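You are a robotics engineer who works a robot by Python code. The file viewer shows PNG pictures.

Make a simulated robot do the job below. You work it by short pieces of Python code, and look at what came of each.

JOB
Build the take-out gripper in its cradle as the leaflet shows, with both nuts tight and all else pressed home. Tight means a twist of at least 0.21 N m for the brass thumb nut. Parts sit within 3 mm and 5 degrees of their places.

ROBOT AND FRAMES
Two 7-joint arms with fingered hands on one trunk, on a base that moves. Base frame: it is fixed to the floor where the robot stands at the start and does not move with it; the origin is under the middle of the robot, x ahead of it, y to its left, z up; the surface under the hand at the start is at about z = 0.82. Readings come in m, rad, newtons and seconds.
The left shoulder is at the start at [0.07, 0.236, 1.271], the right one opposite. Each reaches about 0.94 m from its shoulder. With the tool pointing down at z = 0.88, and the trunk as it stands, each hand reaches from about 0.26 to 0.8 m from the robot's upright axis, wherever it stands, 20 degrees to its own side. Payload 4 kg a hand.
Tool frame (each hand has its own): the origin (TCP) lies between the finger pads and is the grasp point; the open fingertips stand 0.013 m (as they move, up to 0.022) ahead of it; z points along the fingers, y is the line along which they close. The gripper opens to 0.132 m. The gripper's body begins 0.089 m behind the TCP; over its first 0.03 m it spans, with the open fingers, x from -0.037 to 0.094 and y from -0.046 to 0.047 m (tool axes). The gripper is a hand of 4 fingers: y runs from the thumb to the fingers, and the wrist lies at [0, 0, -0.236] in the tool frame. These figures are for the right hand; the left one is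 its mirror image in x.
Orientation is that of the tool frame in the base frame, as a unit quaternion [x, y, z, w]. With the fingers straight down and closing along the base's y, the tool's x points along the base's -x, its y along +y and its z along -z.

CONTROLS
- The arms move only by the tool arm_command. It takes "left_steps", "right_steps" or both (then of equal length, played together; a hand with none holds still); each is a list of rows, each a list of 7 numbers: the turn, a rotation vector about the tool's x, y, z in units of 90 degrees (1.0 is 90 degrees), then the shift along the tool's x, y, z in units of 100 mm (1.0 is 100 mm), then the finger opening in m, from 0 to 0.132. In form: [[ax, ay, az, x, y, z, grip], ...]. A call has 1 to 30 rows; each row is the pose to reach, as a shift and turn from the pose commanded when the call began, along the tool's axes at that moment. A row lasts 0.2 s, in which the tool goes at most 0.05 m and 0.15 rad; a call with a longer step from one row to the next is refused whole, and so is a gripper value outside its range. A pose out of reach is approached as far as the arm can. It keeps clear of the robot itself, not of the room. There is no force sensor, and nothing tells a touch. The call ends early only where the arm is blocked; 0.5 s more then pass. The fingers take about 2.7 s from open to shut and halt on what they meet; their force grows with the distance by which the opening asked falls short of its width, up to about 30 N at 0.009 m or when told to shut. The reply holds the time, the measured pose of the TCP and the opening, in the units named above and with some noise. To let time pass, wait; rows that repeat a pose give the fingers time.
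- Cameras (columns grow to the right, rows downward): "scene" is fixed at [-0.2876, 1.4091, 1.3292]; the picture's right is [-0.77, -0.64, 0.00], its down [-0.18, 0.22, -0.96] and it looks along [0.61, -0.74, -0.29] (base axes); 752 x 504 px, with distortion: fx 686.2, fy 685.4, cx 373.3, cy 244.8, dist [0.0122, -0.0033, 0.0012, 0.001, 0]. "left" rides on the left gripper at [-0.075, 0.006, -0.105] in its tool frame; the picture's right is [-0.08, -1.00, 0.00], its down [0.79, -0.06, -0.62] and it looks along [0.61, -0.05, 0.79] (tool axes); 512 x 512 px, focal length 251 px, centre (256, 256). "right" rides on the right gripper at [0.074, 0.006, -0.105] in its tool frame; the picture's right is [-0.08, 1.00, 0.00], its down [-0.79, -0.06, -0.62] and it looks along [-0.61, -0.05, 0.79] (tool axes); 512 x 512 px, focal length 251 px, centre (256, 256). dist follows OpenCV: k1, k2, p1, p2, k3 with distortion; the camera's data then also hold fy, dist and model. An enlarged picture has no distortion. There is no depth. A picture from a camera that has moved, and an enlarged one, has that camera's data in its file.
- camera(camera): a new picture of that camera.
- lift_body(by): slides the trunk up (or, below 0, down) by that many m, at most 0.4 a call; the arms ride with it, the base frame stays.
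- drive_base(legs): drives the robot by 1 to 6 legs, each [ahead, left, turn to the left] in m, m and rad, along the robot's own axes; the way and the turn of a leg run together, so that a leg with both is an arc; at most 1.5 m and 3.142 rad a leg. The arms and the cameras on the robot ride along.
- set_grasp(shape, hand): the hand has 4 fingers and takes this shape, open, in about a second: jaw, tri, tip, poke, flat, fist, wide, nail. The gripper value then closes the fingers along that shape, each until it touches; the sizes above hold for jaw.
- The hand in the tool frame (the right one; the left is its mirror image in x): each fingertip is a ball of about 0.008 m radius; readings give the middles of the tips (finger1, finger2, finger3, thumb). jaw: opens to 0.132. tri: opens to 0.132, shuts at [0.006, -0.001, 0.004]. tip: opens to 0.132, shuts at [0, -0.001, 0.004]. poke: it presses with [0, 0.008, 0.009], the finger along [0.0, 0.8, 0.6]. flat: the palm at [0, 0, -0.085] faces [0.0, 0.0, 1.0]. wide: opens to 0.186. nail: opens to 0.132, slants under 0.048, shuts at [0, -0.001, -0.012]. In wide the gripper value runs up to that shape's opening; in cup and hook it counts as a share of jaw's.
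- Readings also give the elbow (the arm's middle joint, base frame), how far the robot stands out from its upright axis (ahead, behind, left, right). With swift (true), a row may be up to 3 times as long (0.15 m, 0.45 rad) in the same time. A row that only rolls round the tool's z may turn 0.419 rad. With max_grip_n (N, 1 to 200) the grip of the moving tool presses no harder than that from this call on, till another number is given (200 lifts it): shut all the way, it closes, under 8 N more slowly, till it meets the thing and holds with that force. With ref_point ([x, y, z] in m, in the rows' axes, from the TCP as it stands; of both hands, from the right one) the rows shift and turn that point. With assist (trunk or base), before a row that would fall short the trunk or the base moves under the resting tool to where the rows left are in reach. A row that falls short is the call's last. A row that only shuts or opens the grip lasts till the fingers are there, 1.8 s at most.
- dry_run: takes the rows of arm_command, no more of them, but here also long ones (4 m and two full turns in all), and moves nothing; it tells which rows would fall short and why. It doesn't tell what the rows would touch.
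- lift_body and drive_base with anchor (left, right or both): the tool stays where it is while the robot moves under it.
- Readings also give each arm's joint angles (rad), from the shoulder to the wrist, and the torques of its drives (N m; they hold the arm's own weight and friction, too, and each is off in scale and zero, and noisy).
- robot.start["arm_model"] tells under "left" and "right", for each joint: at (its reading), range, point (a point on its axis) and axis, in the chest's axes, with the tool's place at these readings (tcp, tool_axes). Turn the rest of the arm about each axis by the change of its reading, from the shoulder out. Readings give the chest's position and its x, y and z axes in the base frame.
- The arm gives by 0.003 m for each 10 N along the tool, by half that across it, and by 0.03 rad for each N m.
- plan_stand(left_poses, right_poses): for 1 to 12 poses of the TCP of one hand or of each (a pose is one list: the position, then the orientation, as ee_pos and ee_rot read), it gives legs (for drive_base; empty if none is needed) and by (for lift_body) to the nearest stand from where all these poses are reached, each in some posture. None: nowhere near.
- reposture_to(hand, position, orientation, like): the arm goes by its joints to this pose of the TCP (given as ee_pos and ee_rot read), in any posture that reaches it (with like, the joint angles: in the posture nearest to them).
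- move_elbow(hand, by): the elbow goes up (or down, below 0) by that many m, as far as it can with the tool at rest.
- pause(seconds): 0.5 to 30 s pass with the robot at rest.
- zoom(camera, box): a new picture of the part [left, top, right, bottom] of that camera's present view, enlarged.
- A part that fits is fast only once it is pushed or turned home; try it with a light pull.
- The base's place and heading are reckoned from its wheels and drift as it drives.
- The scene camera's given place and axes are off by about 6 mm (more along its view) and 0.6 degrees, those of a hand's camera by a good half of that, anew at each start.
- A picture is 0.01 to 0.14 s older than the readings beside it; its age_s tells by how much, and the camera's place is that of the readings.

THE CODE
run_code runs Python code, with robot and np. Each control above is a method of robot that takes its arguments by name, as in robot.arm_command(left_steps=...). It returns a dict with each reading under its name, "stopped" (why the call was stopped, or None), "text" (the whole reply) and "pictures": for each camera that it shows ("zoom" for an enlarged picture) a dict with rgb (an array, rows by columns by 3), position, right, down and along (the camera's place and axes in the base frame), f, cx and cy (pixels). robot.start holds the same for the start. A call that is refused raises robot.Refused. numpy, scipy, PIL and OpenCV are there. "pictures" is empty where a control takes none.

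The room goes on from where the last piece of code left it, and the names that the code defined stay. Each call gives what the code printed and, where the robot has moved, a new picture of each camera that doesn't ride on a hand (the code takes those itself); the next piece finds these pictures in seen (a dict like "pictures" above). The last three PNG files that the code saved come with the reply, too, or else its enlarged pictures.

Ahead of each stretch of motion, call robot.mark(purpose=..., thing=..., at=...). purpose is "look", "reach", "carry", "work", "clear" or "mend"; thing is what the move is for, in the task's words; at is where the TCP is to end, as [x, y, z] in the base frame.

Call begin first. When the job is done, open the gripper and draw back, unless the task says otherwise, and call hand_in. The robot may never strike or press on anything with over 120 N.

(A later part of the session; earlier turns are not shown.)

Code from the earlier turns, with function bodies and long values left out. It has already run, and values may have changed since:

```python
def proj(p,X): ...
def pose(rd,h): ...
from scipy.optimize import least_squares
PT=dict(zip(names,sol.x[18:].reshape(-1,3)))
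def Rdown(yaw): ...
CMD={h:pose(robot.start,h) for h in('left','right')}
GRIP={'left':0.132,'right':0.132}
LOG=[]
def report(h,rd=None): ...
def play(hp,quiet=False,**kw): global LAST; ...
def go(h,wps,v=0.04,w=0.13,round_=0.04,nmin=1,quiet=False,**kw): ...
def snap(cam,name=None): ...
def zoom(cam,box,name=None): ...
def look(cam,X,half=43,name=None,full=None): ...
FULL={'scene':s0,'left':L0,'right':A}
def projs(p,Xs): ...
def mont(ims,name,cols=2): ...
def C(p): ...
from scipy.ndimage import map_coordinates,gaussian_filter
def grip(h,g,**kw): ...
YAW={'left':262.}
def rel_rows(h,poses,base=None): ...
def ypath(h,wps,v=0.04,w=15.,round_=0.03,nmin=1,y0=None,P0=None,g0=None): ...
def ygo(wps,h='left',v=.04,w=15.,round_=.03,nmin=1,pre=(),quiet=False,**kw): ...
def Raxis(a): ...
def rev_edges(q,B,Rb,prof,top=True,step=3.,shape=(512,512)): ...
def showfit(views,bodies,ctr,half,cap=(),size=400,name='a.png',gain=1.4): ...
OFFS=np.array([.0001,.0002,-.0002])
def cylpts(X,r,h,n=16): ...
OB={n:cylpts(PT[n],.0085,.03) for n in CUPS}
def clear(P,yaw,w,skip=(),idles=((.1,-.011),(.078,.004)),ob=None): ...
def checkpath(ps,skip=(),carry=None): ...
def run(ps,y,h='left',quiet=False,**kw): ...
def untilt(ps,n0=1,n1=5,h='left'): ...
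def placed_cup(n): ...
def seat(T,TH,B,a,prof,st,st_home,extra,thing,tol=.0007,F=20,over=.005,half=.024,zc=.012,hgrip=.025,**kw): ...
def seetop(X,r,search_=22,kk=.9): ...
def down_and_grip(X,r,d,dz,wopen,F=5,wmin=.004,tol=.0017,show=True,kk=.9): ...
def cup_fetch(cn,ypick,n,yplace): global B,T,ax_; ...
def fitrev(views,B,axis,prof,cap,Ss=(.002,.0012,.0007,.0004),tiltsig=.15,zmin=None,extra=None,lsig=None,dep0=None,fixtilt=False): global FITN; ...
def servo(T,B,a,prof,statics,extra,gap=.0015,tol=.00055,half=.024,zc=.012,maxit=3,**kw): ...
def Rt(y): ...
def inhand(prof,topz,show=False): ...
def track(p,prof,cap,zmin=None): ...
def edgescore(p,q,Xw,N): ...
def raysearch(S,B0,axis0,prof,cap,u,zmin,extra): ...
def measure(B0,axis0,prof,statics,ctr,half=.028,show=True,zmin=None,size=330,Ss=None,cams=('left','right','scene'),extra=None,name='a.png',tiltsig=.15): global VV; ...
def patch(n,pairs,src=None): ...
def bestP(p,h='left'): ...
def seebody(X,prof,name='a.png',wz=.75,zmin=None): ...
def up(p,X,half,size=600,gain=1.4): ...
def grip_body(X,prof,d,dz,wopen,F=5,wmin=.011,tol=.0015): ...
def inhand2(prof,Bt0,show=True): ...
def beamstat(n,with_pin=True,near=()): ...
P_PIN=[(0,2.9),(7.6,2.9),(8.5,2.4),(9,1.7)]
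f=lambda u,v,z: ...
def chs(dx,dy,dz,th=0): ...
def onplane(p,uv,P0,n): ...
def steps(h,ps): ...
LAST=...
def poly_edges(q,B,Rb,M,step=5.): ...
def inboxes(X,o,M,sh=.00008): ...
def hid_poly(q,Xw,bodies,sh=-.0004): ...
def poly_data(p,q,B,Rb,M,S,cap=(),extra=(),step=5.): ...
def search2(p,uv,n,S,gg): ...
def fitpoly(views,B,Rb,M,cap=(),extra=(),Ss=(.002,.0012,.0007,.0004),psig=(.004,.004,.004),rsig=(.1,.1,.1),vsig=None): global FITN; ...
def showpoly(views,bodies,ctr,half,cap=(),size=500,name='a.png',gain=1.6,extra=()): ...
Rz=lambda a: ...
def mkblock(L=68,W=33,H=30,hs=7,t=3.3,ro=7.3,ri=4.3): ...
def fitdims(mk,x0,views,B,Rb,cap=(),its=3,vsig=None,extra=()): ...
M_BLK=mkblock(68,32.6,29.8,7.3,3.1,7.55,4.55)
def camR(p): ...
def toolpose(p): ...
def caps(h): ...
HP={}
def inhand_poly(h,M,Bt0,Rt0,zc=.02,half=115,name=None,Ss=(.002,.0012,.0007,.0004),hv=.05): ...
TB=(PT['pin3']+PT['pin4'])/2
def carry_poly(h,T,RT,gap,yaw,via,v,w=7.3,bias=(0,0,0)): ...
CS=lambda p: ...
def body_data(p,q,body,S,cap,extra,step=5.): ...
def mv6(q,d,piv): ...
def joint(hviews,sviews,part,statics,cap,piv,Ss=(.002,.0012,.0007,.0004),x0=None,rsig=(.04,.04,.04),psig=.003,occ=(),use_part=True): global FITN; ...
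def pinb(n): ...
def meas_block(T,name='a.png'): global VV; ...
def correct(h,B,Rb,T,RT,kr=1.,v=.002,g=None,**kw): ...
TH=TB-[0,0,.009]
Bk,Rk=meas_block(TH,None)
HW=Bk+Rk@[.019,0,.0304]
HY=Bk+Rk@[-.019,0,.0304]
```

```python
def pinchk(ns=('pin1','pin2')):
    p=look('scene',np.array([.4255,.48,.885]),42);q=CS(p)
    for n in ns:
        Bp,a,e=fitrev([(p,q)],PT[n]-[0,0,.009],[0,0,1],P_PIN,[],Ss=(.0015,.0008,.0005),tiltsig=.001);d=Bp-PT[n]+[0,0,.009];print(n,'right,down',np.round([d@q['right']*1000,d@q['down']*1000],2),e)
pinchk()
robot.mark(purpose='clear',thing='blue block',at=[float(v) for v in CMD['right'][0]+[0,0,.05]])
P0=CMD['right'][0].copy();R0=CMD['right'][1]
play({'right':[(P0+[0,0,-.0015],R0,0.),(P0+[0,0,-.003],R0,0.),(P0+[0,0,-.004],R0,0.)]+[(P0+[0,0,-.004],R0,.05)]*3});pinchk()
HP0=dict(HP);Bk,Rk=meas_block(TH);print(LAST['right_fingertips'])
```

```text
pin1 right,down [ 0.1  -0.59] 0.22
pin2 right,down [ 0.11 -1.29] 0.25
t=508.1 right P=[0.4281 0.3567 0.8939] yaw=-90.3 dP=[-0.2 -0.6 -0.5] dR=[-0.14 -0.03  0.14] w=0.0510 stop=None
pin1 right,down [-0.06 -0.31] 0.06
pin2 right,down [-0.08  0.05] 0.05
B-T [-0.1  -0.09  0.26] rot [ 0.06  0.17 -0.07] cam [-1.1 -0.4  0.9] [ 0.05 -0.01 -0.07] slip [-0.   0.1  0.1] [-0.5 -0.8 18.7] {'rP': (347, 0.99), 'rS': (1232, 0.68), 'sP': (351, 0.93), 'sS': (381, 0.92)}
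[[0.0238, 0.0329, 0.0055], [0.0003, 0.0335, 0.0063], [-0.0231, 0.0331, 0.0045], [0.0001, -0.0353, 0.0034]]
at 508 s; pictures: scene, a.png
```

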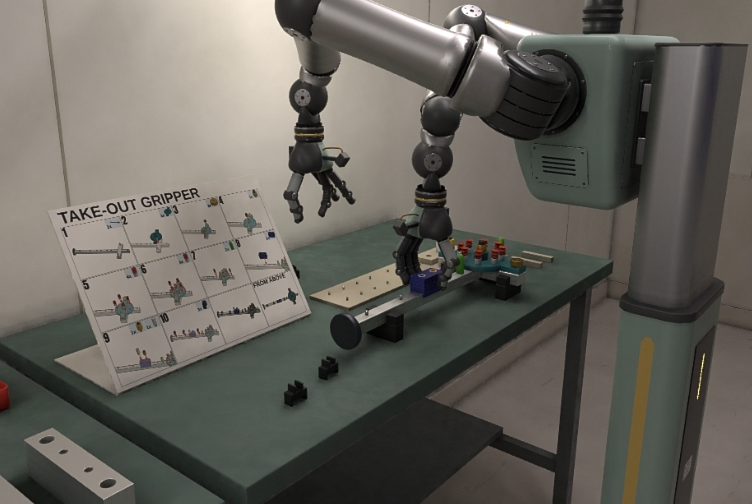

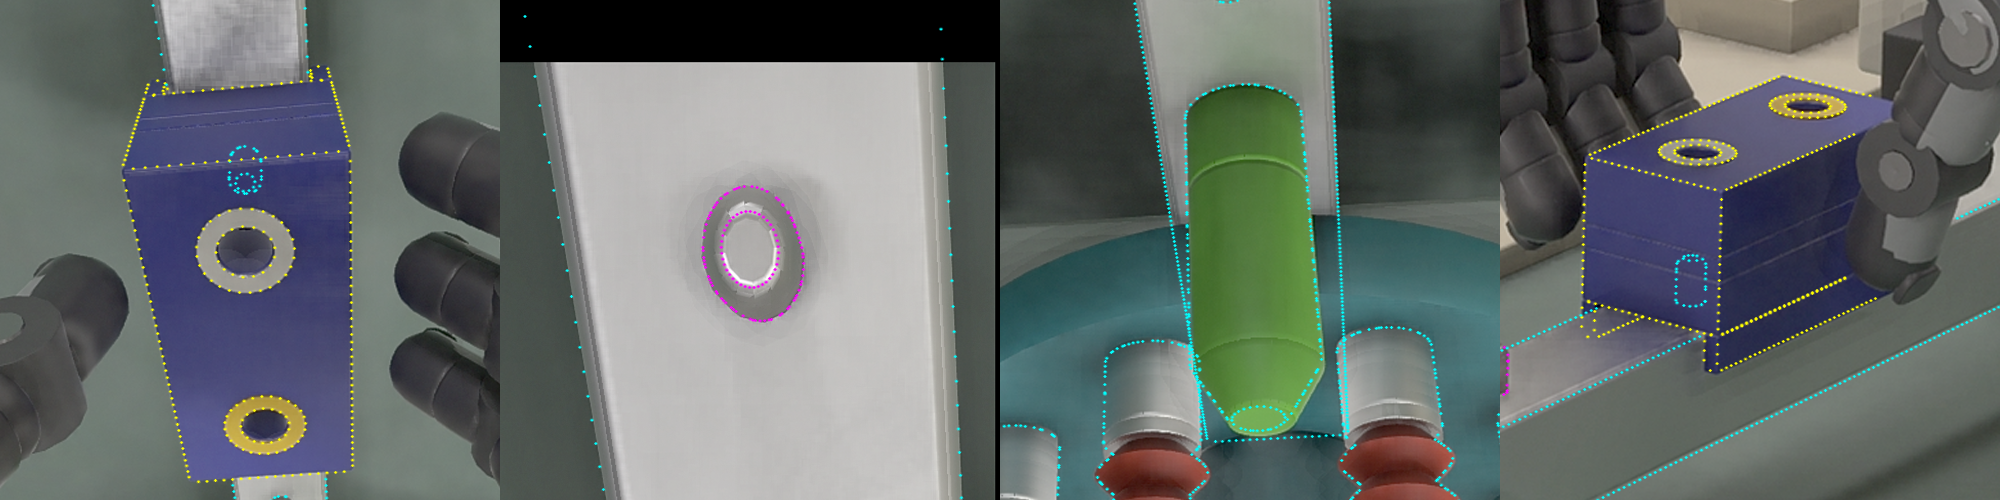

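```python
BLK=(Bk.copy(),Rk.copy(),M_BLK);HW=Bk+Rk@[.019,0,.0304];HY=Bk+Rk@[-.019,0,.0304];print(HW,HY)
g=np.mgrid[-34:34.1:4,-16:16.1:4,10:30.1:5].reshape(3,-1).T/1000;OB['block']=g@Rk.T+Bk
print([(y,clear([.6102,-.0129,.859],y,.03,skip=['yellow'])) for y in(215,225,235,245)],[(y,clear([.6105,.037,.868],y,.028,skip=['white','yellow'])) for y in(215,225,235,245)])
X=PT['yellow'];robot.mark(purpose='reach',thing='yellow insert',at=[float(X[0]),float(X[1]),.859])
P0=CMD['right'][0].copy()
ps,y=ypath('right',[(P0+[0,0,.025],270,None),([P0[0]+.005,P0[1]-.005,.965],269,.07),([.56,.12,.968],245,.1),([X[0],X[1],.915],232,.12)],v=[.013,.025,.04,.034],w=7,round_=.035);ps=untilt(ps,1,5,'right')
print(steps('right',ps),checkpath(ps[4:]),robot.dry_run(right_steps=rel_rows('right',ps))['text'][:200])
run(ps,y,h='right');print(LAST['right_joint angles'])
LAST=robot.set_grasp(shape='tip',hand='right');LOG.append(LAST);GRIP['right']=.132;print(LAST['right_fingertips'],LAST['right_gripper_width'])
FULL['right']=snap('right');pyr=look('right',np.array([.6103,.005,.855]),55);pys=look('scene',np.array([.61,.012,.858]),42)
mont([up(pyr,np.array([.6103,.008,.855]),.04,750),up(pys,np.array([.61,.012,.858]),.035,750)],'a.png',2)
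```

```text
[0.4254 0.3754 0.907 ] [0.4253 0.3374 0.9069]
[(215, (np.float64(3.3), 'holder:T')), (225, (np.float64(3.2), 'holder:T')), (235, (np.float64(3.2), 'holder:T')), (245, (np.float64(3.3), 'holder:T'))] [(215, (np.float64(12.2), 'holder:T')), (225, (np.float64(12.2), 'holder:T')), (235, (np.float64(12.3), 'holder:T')), (245, (np.float64(12.3), 'holder:T'))]
(np.float64(0.0393), 0.0622) (np.float64(37.4), 'cq0:T', 5) every row is in reach
right fingertips at the last pose, as now bent (base frame): [[0.65, -0.016, 0.911], [0.635, -0.034, 0.91], [0.621, -0.052, 0.911], [0.582, 0.008, 0.913]]
t=512.6 right P=[ 0.6091 -0.0127  0.9176] yaw=-127.5 dP=[-1.1  0.2  2.6] dR=[-0.1  -0.05  0.46] w=0.1197 stop=None
[2.028, 0.684, -2.313, 1.979, -1.038, 0.152, -2.85]
[[0.0225, 0.1003, -0.0105], [-0.0004, 0.0748, 0.0048], [-0.0237, 0.0979, -0.0092], [0.0008, -0.0761, 0.0032]] 0.1314
at 514 s; pictures: scene, a.png
```

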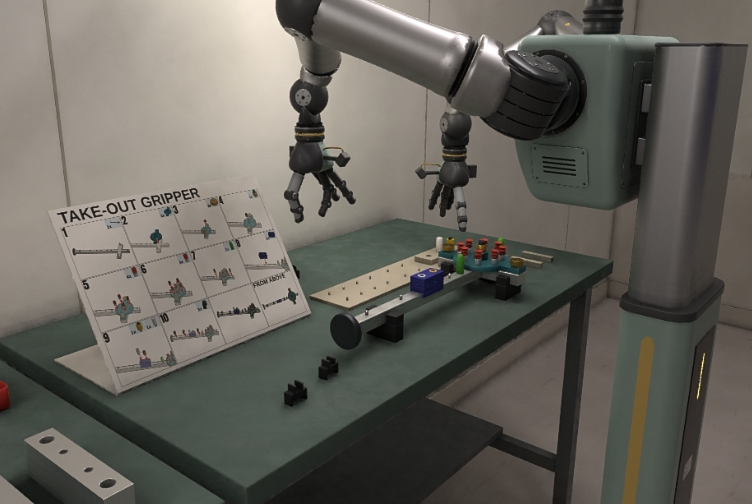

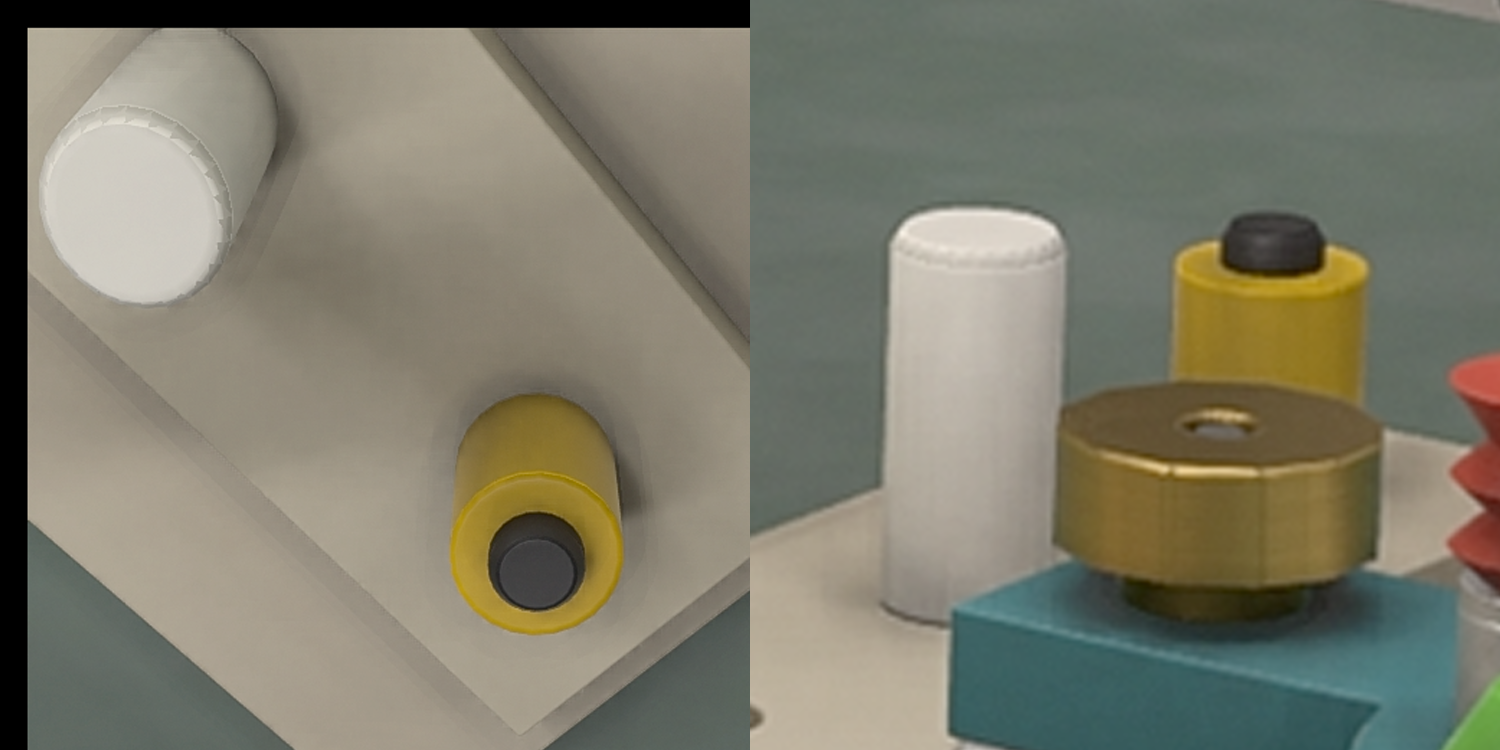

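```python
class Prof(list):
    rings=()
def mkprof(pts,rings=()):
    p=Prof(pts);p.rings=rings;return p
_rev_edges0=globals().get('_rev_edges0') or rev_edges
def rev_edges(q,B,Rb,prof,top=True,step=3.,shape=(512,512)):
    X,N=_rev_edges0(q,B,Rb,prof,top,step,shape)
    if getattr(prof,'rings',()):
        o=Rb.T@(q['position']-B);pr=np.array(prof,float)/1000;pxm=q['f']/np.linalg.norm(o);zz=pr[:,0]+np.arange(len(pr))*1e-8
        for z,r in prof.rings:
            n=max(12,int(2*np.pi*r/1000*pxm/step/1.5));a=np.arange(n)*2*np.pi/n;Y=np.c_[r*np.cos(a),r*np.sin(a),np.full(n,z)]/1000;D=o-Y;D/=np.linalg.norm(D,axis=1)[:,None];bad=np.zeros(n,bool)
            for s in np.arange(.0005,.03,.0005):
                Z=Y+D*s;bad|=np.hypot(Z[:,0],Z[:,1])<np.interp(Z[:,2],zz,pr[:,1],left=0,right=0)-.0001
            uv=projs(q,Y@Rb.T+B);t=projs(q,(Y+1e-4*np.c_[-np.sin(a),np.cos(a),0*a])@Rb.T+B)-uv;nn=np.c_[t[:,1],-t[:,0]];nn/=np.linalg.norm(nn,axis=1)[:,None]
            u0=projs(q,X@Rb.T+B);bad|=np.linalg.norm(uv[:,None]-u0[None],axis=2).min(1)<3.5
            X=np.r_[X,Y[~bad]];N=np.r_[N,nn[~bad]]
    return X,N
P_YEL0=mkprof([(0,9),(20.7,9),(21,8.8),(21,5),(24.3,5),(25,4.3)],[(20.9,8.9),(21,5)])
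P_WHI0=mkprof([(0,8),(33.6,8),(35,6.9)],[(33.6,8)])
def seebody(X,prof,name='a.png',wz=.6,zmin=None,h='right',Ss=(.003,.002,.001,.0005)):
    FULL[h]=snap(h);H=prof[-1][0]/1000;p=look(h,X-[0,0,H*.4],48);q=C(p);cap=caps(h);P,Rm=toolpose(p);dP=P-bestP(p,h)
    X=X+dP;V=[(p,q)];Bb,a,e=fitrev(V,X-[0,0,H],[0,0,1],prof,cap,Ss=Ss,tiltsig=.002,zmin=zmin)
    Y=Bb+a*H;o=q['position'];k=(X[2]-o[2])/(Y[2]-o[2]);Y2=o+(Y-o)*(1+(k-1)*wz)
    if name: showfit(V,[(Bb,Raxis(a),prof)],Bb+a*H/2,max(.022,H*.7),cap,450,name)
    print('top-TCP (tool)',np.round(Rm.T@(Y2-P)*1000,1),'free',np.round(Rm.T@(Y-P)*1000,1),'world',np.round(Y2-dP,4),'tilt',np.round(np.degrees(a[:2]),1),e,FITN)
    return Y2-P,e
XY=np.r_[PT['yellow'][:2],.867];d,e=seebody(XY,P_YEL0);dw,e=seebody(PT['white'],P_WHI0,'b.png');report('right')
```

```text
top-TCP (tool) [ 1.4  2.5 49.4] free [ 1.2  2.5 49.8] world [ 0.6125 -0.0138  0.8667] tilt [-0.2 -0.3] 0.51 {'right': 312}
top-TCP (tool) [ 41.  -27.7  38.7] free [ 41.  -27.8  38.9] world [0.6126 0.0362 0.877 ] tilt [ 0.1 -0.1] 0.68 {'right': 328}
t=513.5 right P=[ 0.609  -0.0129  0.9175] yaw=-127.5 dP=[-1.2  0.   2.5] dR=[-0.1  -0.05  0.46] w=0.1314 stop=None
at 514 s; pictures: a.png, b.png
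```

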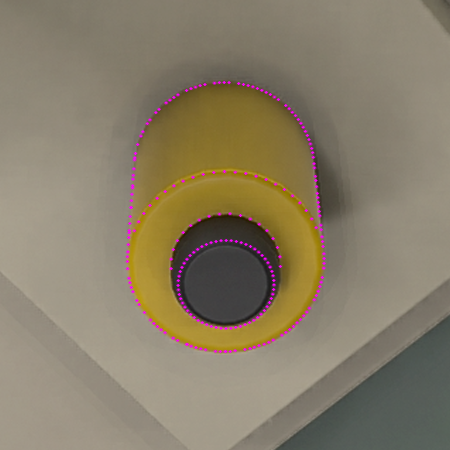

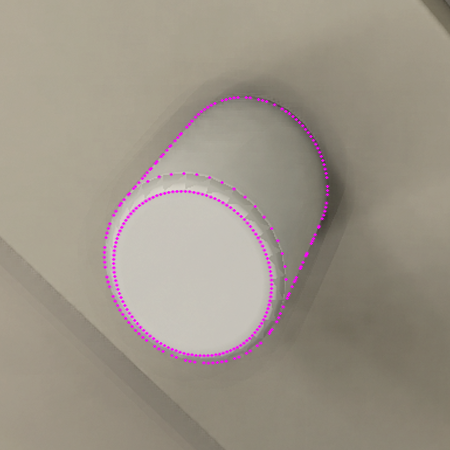

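```python
def grip_body(X,prof,d,dz,wopen,F=5,wmin=.011,tol=.0013,h='right'):
    dP=pose(LAST,h)[0]-CMD[h][0]-OFFS
    Pg=CMD[h][0]+.2*dP+d+[0,0,dz];y=YAW[h]
    ygo([(Pg+[0,0,.014],y,wopen),(Pg,y,wopen)],h=h,v=[.01,.005],quiet=True)
    d,e=seebody(X,prof,'a.png',h=h);dt=CMD[h][1].T@d
    if e>.9 or abs(dt[0])>.004 or abs(dt[1])>.004: print('NOT GRIPPED');return False
    if abs(dt[0])>tol or abs(dt[1])>.0022:
        ygo([(CMD[h][0]+[d[0]*.6,d[1]*.6,0],y,wopen)],h=h,v=.001,quiet=True);d,e=seebody(X,prof,'a.png',h=h)
    grip(h,0.0,max_grip_n=F,quiet=True);print('gripped',LAST[h+'_gripper_width'],LAST[h+'_fingertips'])
    return LAST[h+'_gripper_width']>wmin
XY=np.array([.6122,-.0137,.8667])
if grip_body(XY,P_YEL0,d,-.0078,.03):
    OB.pop('yellow');robot.mark(purpose='carry',thing='yellow insert',at=[float(HY[0]),float(HY[1]),.924])
    ygo([(CMD['right'][0]+[0,0,.012],None,None),(CMD['right'][0]+[0,0,.05],None,None)],h='right',v=[.005,.015])
    FULL['right']=snap('right');P,Rm=toolpose(FULL['right']);pyr=look('right',P-[0,0,.008],48);pys=look('scene',P-[0,0,.008],42)
    mont([up(pyr,P-[0,0,.008],.025,700),up(pys,P-[0,0,.008],.03,700)],'b.png',2)
```

```text
top-TCP (tool) [-0.7 -0.3 -8.2] free [-0.8 -0.3 -8.2] world [ 0.612  -0.014   0.8667] tilt [-0.2 -0.2] 0.55 {'right': 390}
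gripped 0.0128 [[0.0226, 0.0938, -0.0057], [0.0001, 0.0142, 0.0051], [-0.0229, 0.0937, -0.0051], [-0.0004, -0.0171, 0.0041]]
t=520.5 right P=[ 0.6116 -0.0128  0.9102] yaw=-128.2 dP=[-1.2  0.9  1.8] dR=[-0.31  0.11 -0.2 ] w=0.0128 stop=None
at 521 s; pictures: scene, a.png, b.png
```

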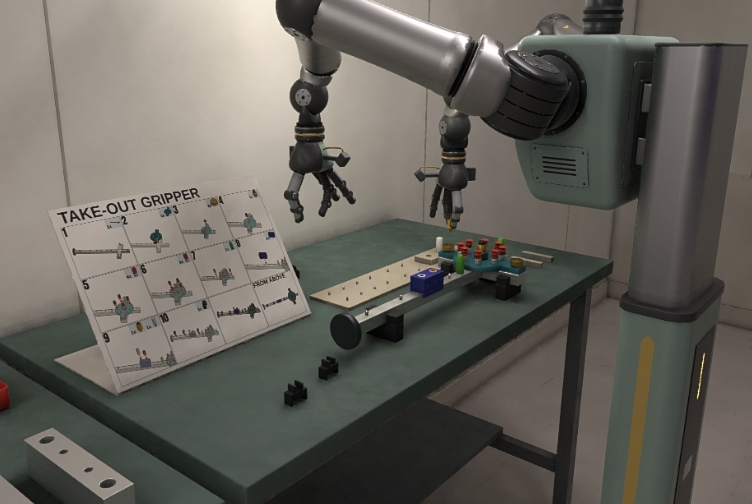

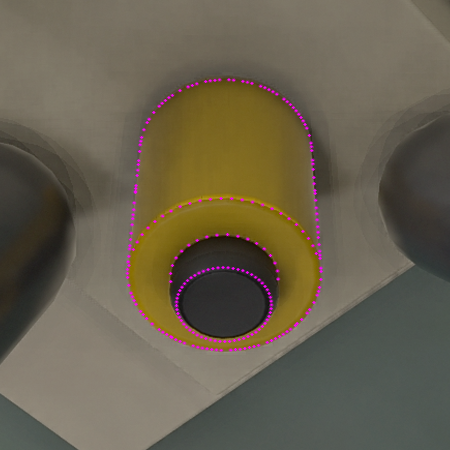

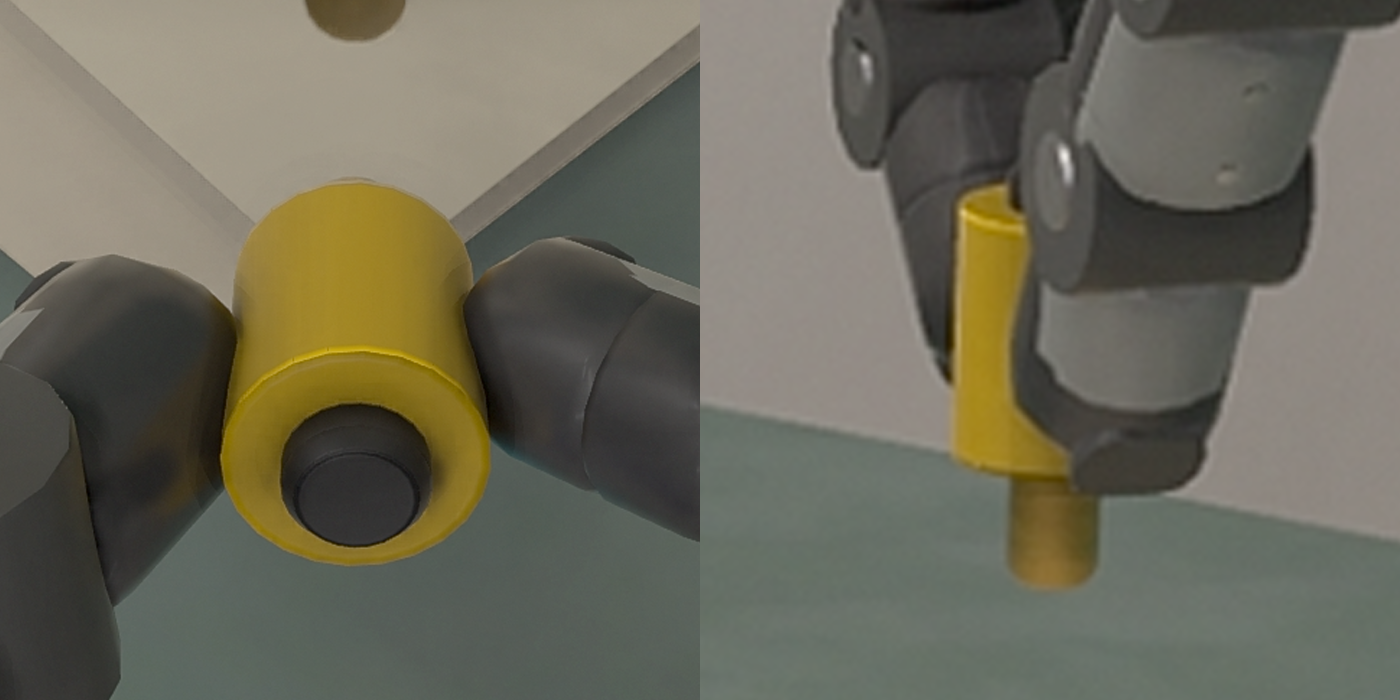

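```python
def mkyel(L,rs=4.): return mkprof([(0,rs-.9),(1,rs),(L,rs),(L,9),(L+20.7,9),(L+21,8.8),(L+21,5),(L+24.3,5),(L+25,4.3)],[(L+20.9,8.9),(L+21,5)])
def inhand_rev(h,prof,Bt0,at0,name=None,Ss=(.002,.0012,.0007,.0004)):
    FULL[h]=snap(h);P,Rm=toolpose(FULL[h]);H=prof[-1][0]/1000;B0=P+Rm@np.array(Bt0);a0=Rm@np.array(at0);p=look(h,B0+a0*H*.6,55);cap=caps(h);best=None;q=C(p)
    for dx,dy,ty in((0,0,0),(0,-.001,.03),(0,.001,-.03),(.001,0,0),(-.001,0,0)):
        Bb,a,e=fitrev([(p,q)],B0+Rm@[dx,dy,0],a0+Rm@[0,ty,0],prof,cap,Ss=Ss,tiltsig=.08)
        X,N,tg,w,pxm=body_data(p,q,(Bb,Raxis(a),prof),.0004,cap,[]);r=((projs(q,X@Raxis(a).T+Bb)-tg)*N).sum(1);s=float(np.mean(w*(np.abs(r)<1.5)))
        if best is None or s>best[0]: best=(s,Bb,a)
        if s>.8: break
    s,Bb,a=best;HP.update(Bt=Rm.T@(Bb-P),at=Rm.T@a,Rt=Rm.T@Raxis(a),s=s)
    if name: showfit([(p,q)],[(Bb,Raxis(a),prof)],Bb+a*H/2,max(.02,H*.62),cap,450,name)
    return p
P_YEL=mkyel(11.5);p=inhand_rev('right',P_YEL,[-.0008,-.001,.0283],[0,0,-1],'a.png');print(np.round(HP['Bt']*1000,1),np.round(np.degrees(HP['at'][:2]),1),HP['s'])
P,Rm=toolpose(p);cap=caps('right');a=Rm@HP['at'];sh=P+Rm@HP['Bt']+a*.0115
for L in(10,10.5,11,11.5,12,12.5):
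    for rs in(3.8,4.):
        pr=mkyel(L,rs);B,Rb,x,V=joint([(p,C(p))],[(pys,CS(pys))],(sh-a*L/1000,Raxis(a),pr),[],cap,P,Ss=(.003,.002,.0012,.0007,.0004),psig=.0003,rsig=(.01,.01,.01));print(L,rs,FITN,np.round(x[:3]*1000,1))
B,Rb,x,V=joint([(p,C(p))],[(pys,CS(pys))],(sh-a*.0115,Raxis(a),P_YEL),[],cap,P,Ss=(.003,.002,.0012,.0007,.0004),psig=.0003,rsig=(.01,.01,.01));showfit(V,[(B,Rb,P_YEL)],B+[0,0,.017],.025,cap,600,'b.png');None
```

```text
[-0.4  0.1 28.2] [-0.6  0.5] 0.6679709553718567
10 3.8 {'rP': (280, 0.72), 'sP': (45, 0.84)} [-1.3 -0.3 -0.8]
10 4.0 {'rP': (278, 0.71), 'sP': (44, 0.89)} [-1.2 -0.3 -0.7]
10.5 3.8 {'rP': (281, 0.72), 'sP': (49, 0.92)} [-1.3 -0.3 -0.8]
10.5 4.0 {'rP': (281, 0.7), 'sP': (48, 0.96)} [-1.2 -0.3 -0.6]
11 3.8 {'rP': (283, 0.69), 'sP': (48, 1.0)} [-1.2 -0.4 -0.4]
11 4.0 {'rP': (284, 0.71), 'sP': (48, 0.98)} [-1.2 -0.4 -0.4]
11.5 3.8 {'rP': (285, 0.72), 'sP': (47, 0.98)} [-1.1 -0.5 -0.2]
11.5 4.0 {'rP': (279, 0.68), 'sP': (49, 1.0)} [-1.  -0.5 -0.1]
12 3.8 {'rP': (283, 0.69), 'sP': (47, 0.98)} [-0.9 -0.6  0.1]
12 4.0 {'rP': (283, 0.64), 'sP': (46, 0.98)} [-0.9 -0.7  0.1]
12.5 3.8 {'rP': (283, 0.65), 'sP': (48, 0.94)} [-0.9 -0.7  0.2]
12.5 4.0 {'rP': (283, 0.65), 'sP': (48, 0.96)} [-0.9 -0.8  0.2]
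at 521 s; pictures: a.png, b.png
```

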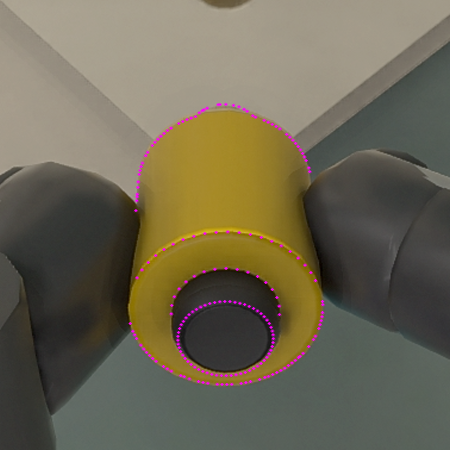

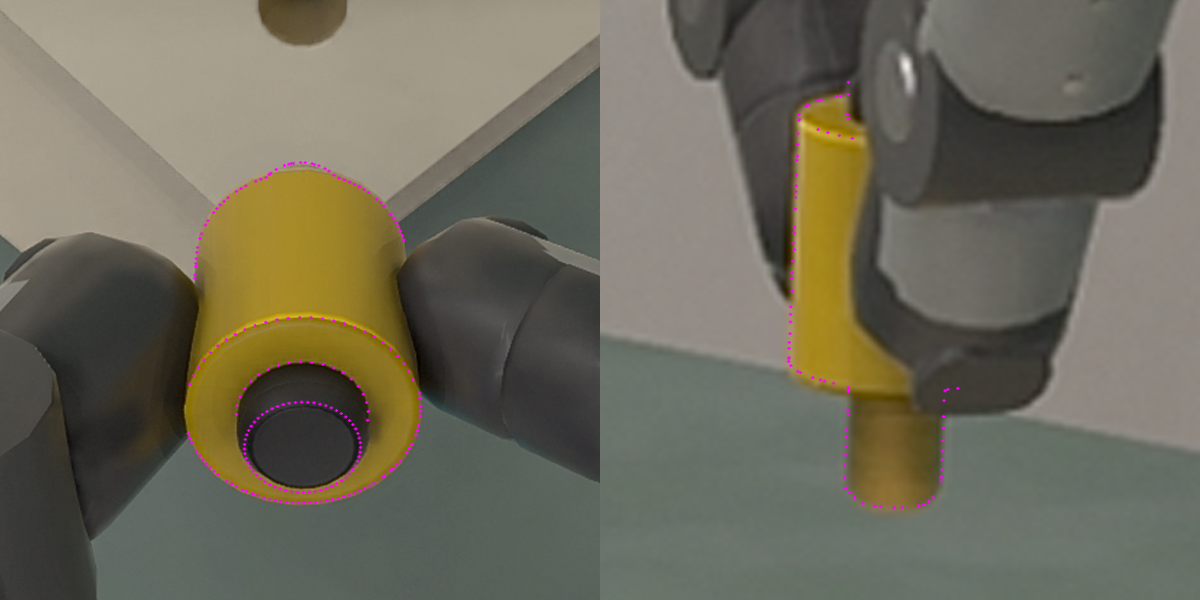

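```python
P_YEL=mkprof([(0,3.1),(1,3.95),(11,3.95),(11,9),(32,9),(32.3,8.8),(32.3,5),(35.4,5),(36.1,4.2)],[(32.1,8.9),(32.3,5)])
p=inhand_rev('right',P_YEL,HP['Bt']-[0,0,.0002],HP['at']);print(np.round(HP['Bt']*1000,1),np.round(np.degrees(HP['at'][:2]),1),HP['s'])
def carry_rev(h,T,gap,yaw,via,v,bias,w=7.3):
    a=Rdown(yaw)@HP['at'];Rc=Raxis(a).T;RT=Rc@Rdown(yaw)@HP['Rt']
    return carry_poly(h,T,RT,gap,yaw,via,v,w,bias)
def meas_ins(T,prof,name='a.png',occ=(),h='right'):
    global VV
    p=inhand_rev(h,prof,HP['Bt'],HP['at'],Ss=(.0012,.0007,.0004));P,Rm=toolpose(p);B0,a0=P+Rm@HP['Bt'],Rm@HP['at']
    hv=[p,look(h,BLK[0]+[0,0,.03],105),look(h,PT['pin2'],45)]
    for k in hv[1:]: k['part']=False
    s=look('scene',T+[0,0,.005],42);st=[BLK,pinb('pin2'),pinb('pin5')]+list(occ);cap=caps(h)
    x0=np.zeros(14);x0[:3]=CAM0
    B,Rb,x,VV=joint([(k,C(k)) for k in hv],[(s,CS(s))],(B0,Raxis(a0),prof),st,cap,P,Ss=(.0025,.002,.0012,.0007,.0004),psig=.0007,rsig=(.02,.02,.001),x0=x0)
    a=Rb[:,2];print('B-T',np.round((B-T)*1000,2),'tilt',np.round(np.degrees(a[:2]),2),'cam',np.round(x[:3]*1000,1),np.round(np.degrees(x[3:6]*10),2),'slip',np.round(x[6:9]*1000,1),np.round(HP['Bt']*1000,1),FITN)
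    if name:
        pb=(B,Rb,prof);ims=showpoly([VV[0]],[pb]+st,B+[0,0,.015],.027,cap,550,None,extra=[pb])+showpoly([VV[1]],[pb]+st,BLK[0]+[0,0,.03],.05,cap,550,None,extra=[pb])+showpoly([VV[3]],[pb]+st,T+[0,0,.012],.03,cap,550,None,extra=[pb]);mont(ims,name,3)
    return B,a
CAM0=np.array([-.0012,.0004,0]);RBIAS=np.array([.0021,.0003,-.0006])
P0=CMD['right'][0].copy()
ps,y,Pe=carry_rev('right',HY,.0045,265,lambda Pe:[(P0+[-.004,.008,.035],232,None),([.57,.14,.975],243,None),([Pe[0],Pe[1],.972],265,None)],[.02,.036,.038,.016,.006],RBIAS)
c=checkpath(ps[1:],carry=(.009,.028));print(c)
if c[0]>2:
    run(ps,y,h='right');B,ax_=meas_ins(HY,P_YEL)
```

```text
[-0.6  0.1 28.2] [-0.7  0.6] 0.82598876953125
fix [-0.74 -0.54  0.  ] end [0.4271 0.3387 0.9391] 18 (np.float64(0.0368), 0.0578)
(np.float64(4.5), 'block:part', 16)
t=525.1 right P=[0.4265 0.3382 0.9396] yaw=-95.1 dP=[-0.6 -0.5  0.5] dR=[ 0.16  0.16 -0.11] w=0.0127 stop=None
B-T [-0.4   0.26  5.03] tilt [ 0.63 -0.45] cam [-1.5  0.3  0.8] [0.14 0.23 0.11] slip [-0.1 -0.1 -0.1] [-0.1  0.1 27.8] {'rP': (276, 0.81), 'rS': (325, 0.97), 'sP': (91, 0.98), 'sS': (462, 0.94)}
at 525 s; pictures: scene, a.png
```

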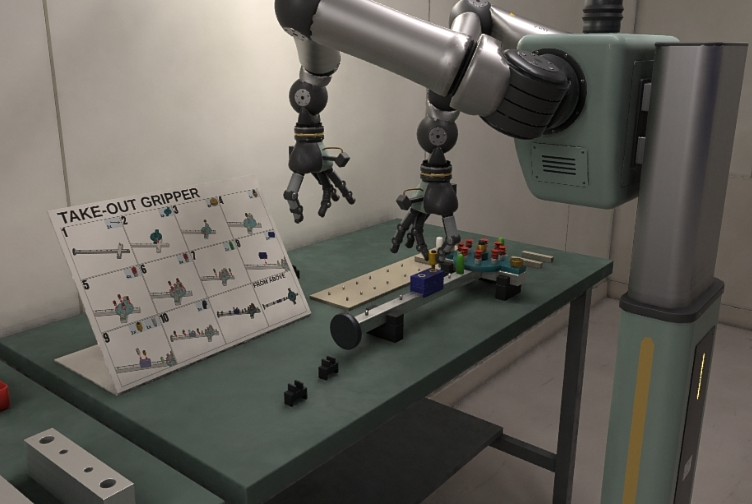

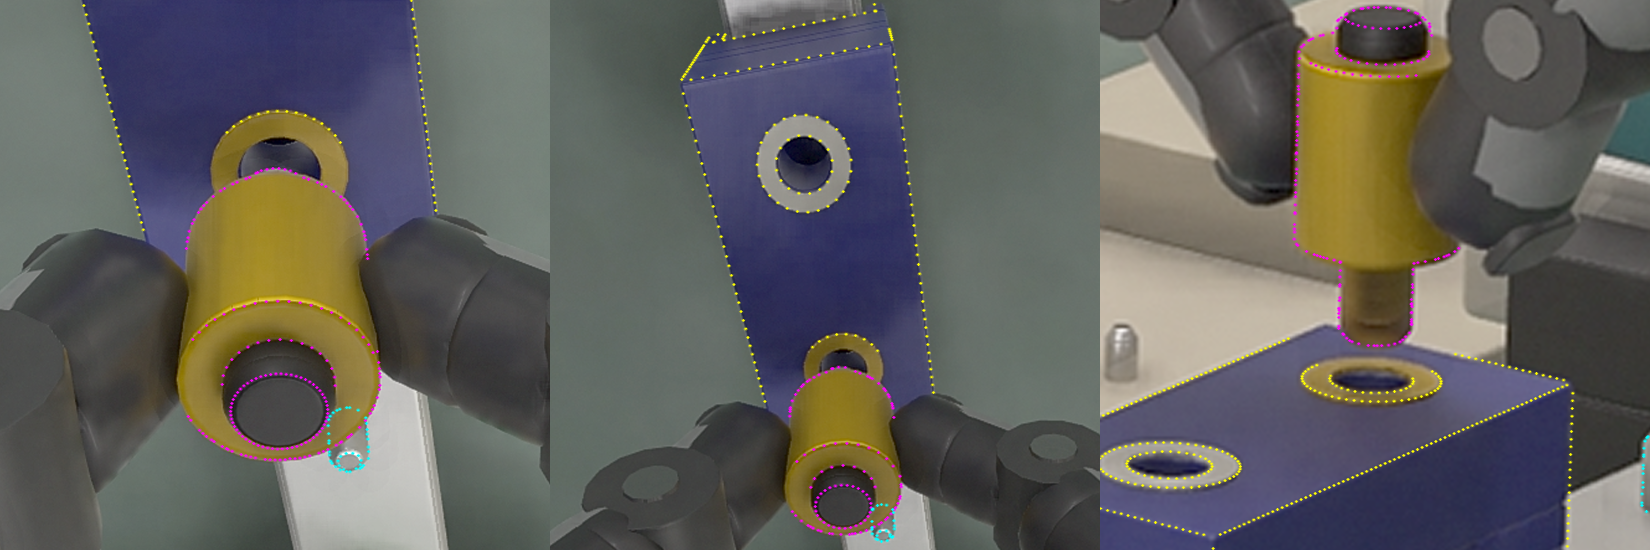

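```python
def seat_ins(T,L,prof,B,thing,occ=(),h='right',over=.005):
    d=(T-B)*.8;P0=CMD[h][0].copy();R0=CMD[h][1];gap=B[2]-T[2]
    play({h:[(P0+[d[0],d[1],z],R0,0.) for z in np.r_[np.linspace(0,-gap+.0008,4)[1:],-gap-.0003,-gap-.0015,-gap-.0028,-gap-.004]]})
    B,a=meas_ins(T,prof,occ=occ)
    if B[2]-T[2]>-.0028 or np.degrees(np.linalg.norm(a[:2]))>4: return B,a,'not entered'
    TH=T-[0,0,L];robot.mark(purpose='work',thing=thing,at=[float(v) for v in CMD[h][0]+[0,0,TH[2]-B[2]]])
    go(h,[(CMD[h][0]+[0,0,TH[2]-B[2]-over],None,None)],v=.002,max_grip_n=20)
    B,a=meas_ins(TH,prof,occ=occ);print(LAST[h+'_joint torques'][:4])
    if B[2]-TH[2]>.0008: return B,a,'not home'
    go(h,[(CMD[h][0]+[0,0,over+.0017],None,None)],v=.002)
    B,a=meas_ins(TH,prof,occ=occ);print(LAST[h+'_joint torques'][:4])
    return B,a,'home' if B[2]-TH[2]<.0008 else 'came up'
B,ax_,s=seat_ins(HY,.011,P_YEL,B,'yellow insert');print(s)
```

```text
t=526.9 right P=[0.4261 0.3386 0.931 ] yaw=-95.2 dP=[-1.3  0.1  1. ] dR=[ 0.16  0.16 -0.19] w=0.0127 stop=None
B-T [-0.14  0.83 -3.6 ] tilt [ 0.19 -0.91] cam [-1.5 -0.4  0.3] [-0.03  0.23  0.03] slip [ 0.   0.1 -0.1] [ 0.3  0.2 27.5] {'rP': (263, 0.82), 'rS': (350, 0.97), 'sP': (83, 0.98), 'sS': (427, 0.9)}
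t=528.7 right P=[0.4257 0.3372 0.9227] yaw=-95.0 dP=[-1.7 -1.3  5.1] dR=[ 0.24  0.08 -0.03] w=0.0135 stop=None
B-T [0.02 0.75 0.48] tilt [ 0.23 -1.03] cam [-0.7  0.9 -0.4] [-0.11  0.25  0.06] slip [-0.  -0.  -0.1] [ 0.3  0.6 25.7] {'rP': (263, 0.87), 'rS': (370, 0.98), 'sP': (70, 0.96), 'sS': (415, 0.94)}
[11.78, 1.48, 4.21, -0.3]
t=529.8 right P=[0.4258 0.338  0.9245] yaw=-95.0 dP=[-1.6 -0.5  0.2] dR=[ 0.15  0.   -0.03] w=0.0128 stop=None
B-T [0.02 0.62 0.81] tilt [ 0.23 -1.11] cam [-2.5 -0.5  0.3] [0.07 0.27 0.11] slip [-0.   0.  -0.1] [ 0.4  0.4 26.8] {'rP': (254, 0.85), 'rS': (379, 0.98), 'sP': (69, 0.9), 'sS': (417, 0.95)}
[14.13, 2.04, 7.64, -1.6]
came up
at 530 s; pictures: scene, a.png
```

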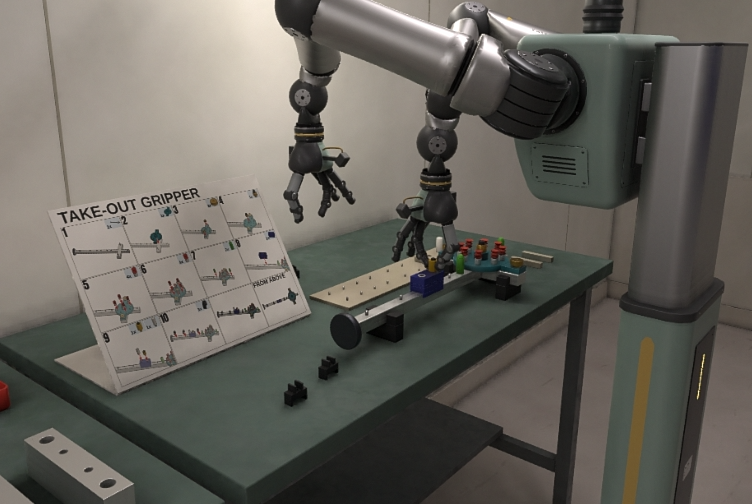

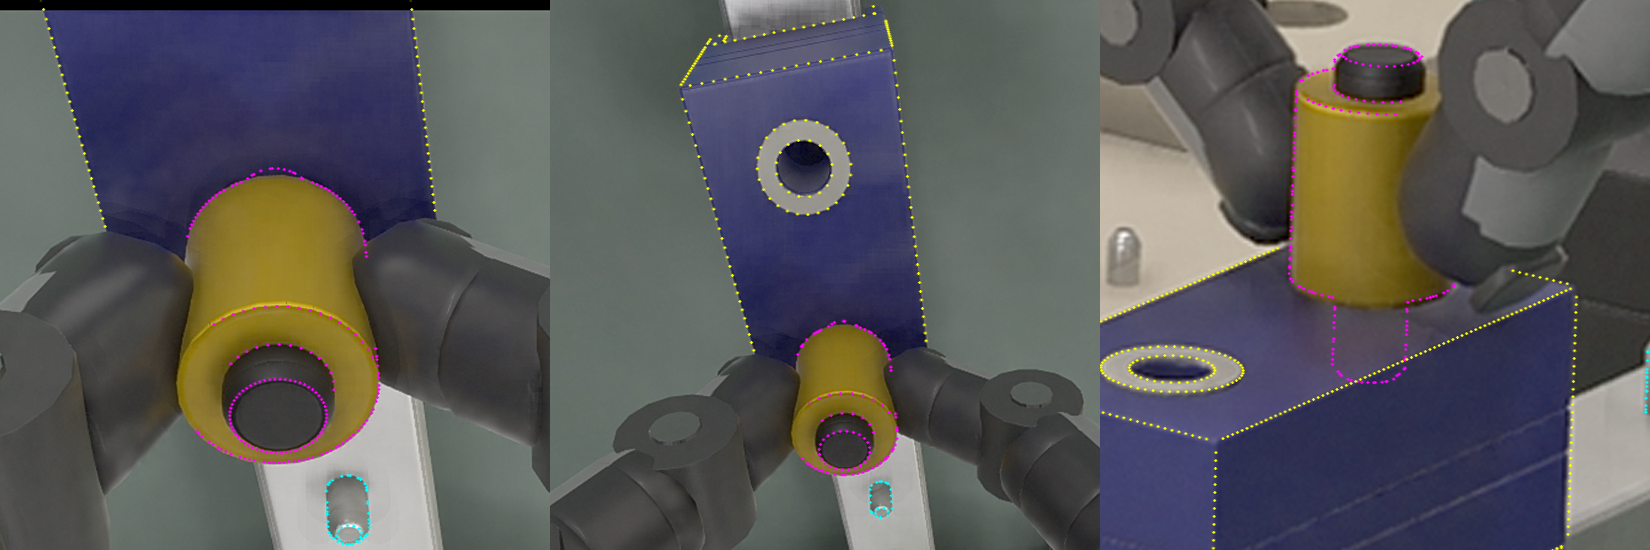

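```python
def shift_of(pa,pb,X,hw,hh):
    q=CS(pa);u=proj(q,X);pxm=q['f']/np.linalg.norm(X-q['position']);w=int(hw*pxm);hq=int(hh*pxm);ys,xs=np.mgrid[-hq:hq+1,-w:w+1]
    A=[gaussian_filter(np.sqrt(p['rgb'].astype(float)/255),(.7,.7,0)) for p in(pa,pb)]
    g=lambda I,d:np.stack([map_coordinates(I[...,k],[ys+u[1]+d[1],xs+u[0]+d[0]],order=1) for k in range(3)],-1)
    a=g(A[0],(0,0));s=min((least_squares(lambda d:(g(A[1],d)*d[2]-a).ravel(),[0,d0,1],loss='soft_l1',f_scale=.03,diff_step=None,x_scale=[1,1,.1]) for d0 in(0.01,-2,2)),key=lambda s:s.cost);return np.round([s.x[0]/pxm*1000,-s.x[1]/pxm*1000],2)
shot=lambda:look('scene',HY+[0,0,.005],42)
s1=shot();go('right',[(CMD['right'][0]+[0,0,-.0095],None,None)],v=.0025);s2=shot();print(LAST['right_joint torques'][:4])
print('cap',shift_of(s1,s2,HY+[0,0,.023],.006,.005),'ring',shift_of(s1,s2,HW,.009,.004))
go('right',[(CMD['right'][0]+[0,0,.0098],None,None)],v=.0025);s3=shot();print(LAST['right_joint torques'][:4])
print('cap',shift_of(s2,s3,HY+[0,0,.023],.006,.005),'ring',shift_of(s2,s3,HW,.009,.004))
B,ax_=meas_ins(HY-[0,0,.011],P_YEL,None)
mont([up(s,HY+[0,0,.01],.022,550) for s in(s1,s2,s3)],'a.png',3)
```

```text
t=531.2 right P=[0.4267 0.3375 0.9216] yaw=-95.2 dP=[-0.7 -1.   6.8] dR=[ 0.24  0.08 -0.19] w=0.0139 stop=None
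[10.4, -0.98, 2.14, 0.11]
cap [ 0.1  -0.07] ring [0.01 0.01]
t=532.5 right P=[0.4261 0.3369 0.9246] yaw=-95.3 dP=[-1.3 -1.6 -0. ] dR=[ 0.16  0.16 -0.27] w=0.0135 stop=None
[13.85, 3.36, 7.61, -0.35]
cap [-0.64  1.13] ring [-0.27  0.78]
B-T [0.03 0.65 1.5 ] tilt [ 0.57 -0.27] cam [-2.1  0.7 -0.9] [-0.3  -0.03  0.21] slip [ 0.1  0.1 -0. ] [ 0.3  0.2 26.3] {'rP': (259, 0.86), 'rS': (365, 0.87), 'sP': (69, 0.94), 'sS': (419, 0.84)}
at 533 s; pictures: scene, a.png
```

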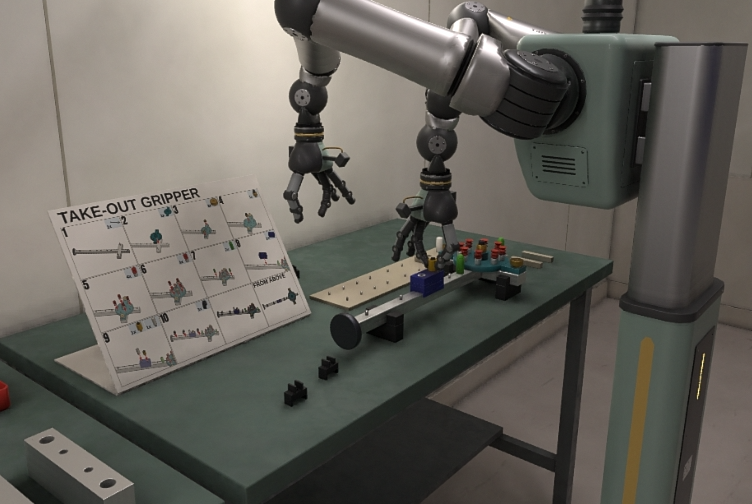

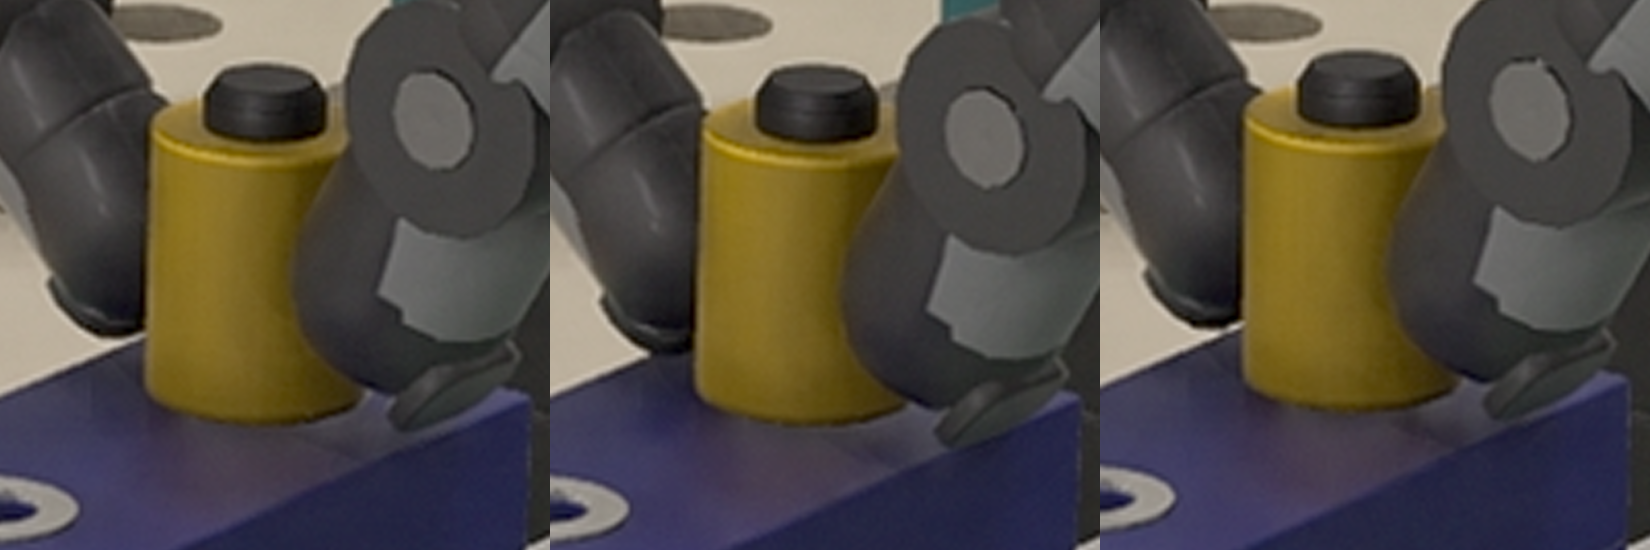

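```python
robot.mark(purpose='clear',thing='yellow insert',at=[float(v) for v in CMD['right'][0]+[0,0,.04]])
P0=CMD['right'][0].copy();R0=CMD['right'][1]
play({'right':[(P0+[-.0005,-.0003,-.0015],R0,0.),(P0+[-.0008,-.0005,-.003],R0,0.)]+[(P0+[-.0008,-.0005,-.003],R0,.028)]*3});s4=shot()
print('cap',shift_of(s2,s4,HY+[0,0,.023],.006,.005),'ring',shift_of(s2,s4,HW,.009,.004));pinchk()
YEL=(HY-[0,0,.0106],np.eye(3),P_YEL);OB['yel']=cylpts(HY+[0,0,.025],.009,.025)
XW=np.array([.6122,.0362,.877]);robot.mark(purpose='reach',thing='white insert',at=[.6122,.0362,.868])
P0=CMD['right'][0].copy()
ps,y=ypath('right',[(P0+[0,0,.02],265,None),([P0[0]+.005,P0[1]-.005,.968],264,None),([.56,.14,.966],243,None),(XW+[.0005,0,.045],232,.028),(XW+[.0005,0,.016],232,.028)],v=[.012,.022,.04,.034,.016],w=7,round_=.035);ps=untilt(ps,1,5,'right')
c=checkpath(ps[2:]);print(steps('right',ps),c)
if c[0]>2 and LAST['right_gripper_width']>.024:
    run(ps,y,h='right');d,e=seebody(XW,P_WHI0)
```

```text
t=534.6 right P=[0.4253 0.3372 0.9227] yaw=-95.3 dP=[-1.3 -0.8  1.1] dR=[ 0.08  0.25 -0.27] w=0.0284 stop=None
cap [ 0.41 -0.05] ring [ 0.26 -0.04]
pin1 right,down [-0.07 -0.25] 0.05
pin2 right,down [-0.11  0.  ] 0.11
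(np.float64(0.0397), 0.0631) (np.float64(9.0), 'white:T', 13)
t=538.9 right P=[0.6121 0.0373 0.8936] yaw=-128.2 dP=[-0.6  1.1  0.6] dR=[ 0.05  0.15 -0.15] w=0.0284 stop=None
top-TCP (tool) [-0.2  0.1 17. ] free [-0.6  0.  17.7] world [0.6119 0.0366 0.8765] tilt [-0.1  0. ] 0.28 {'right': 331}
at 539 s; pictures: scene, a.png
```

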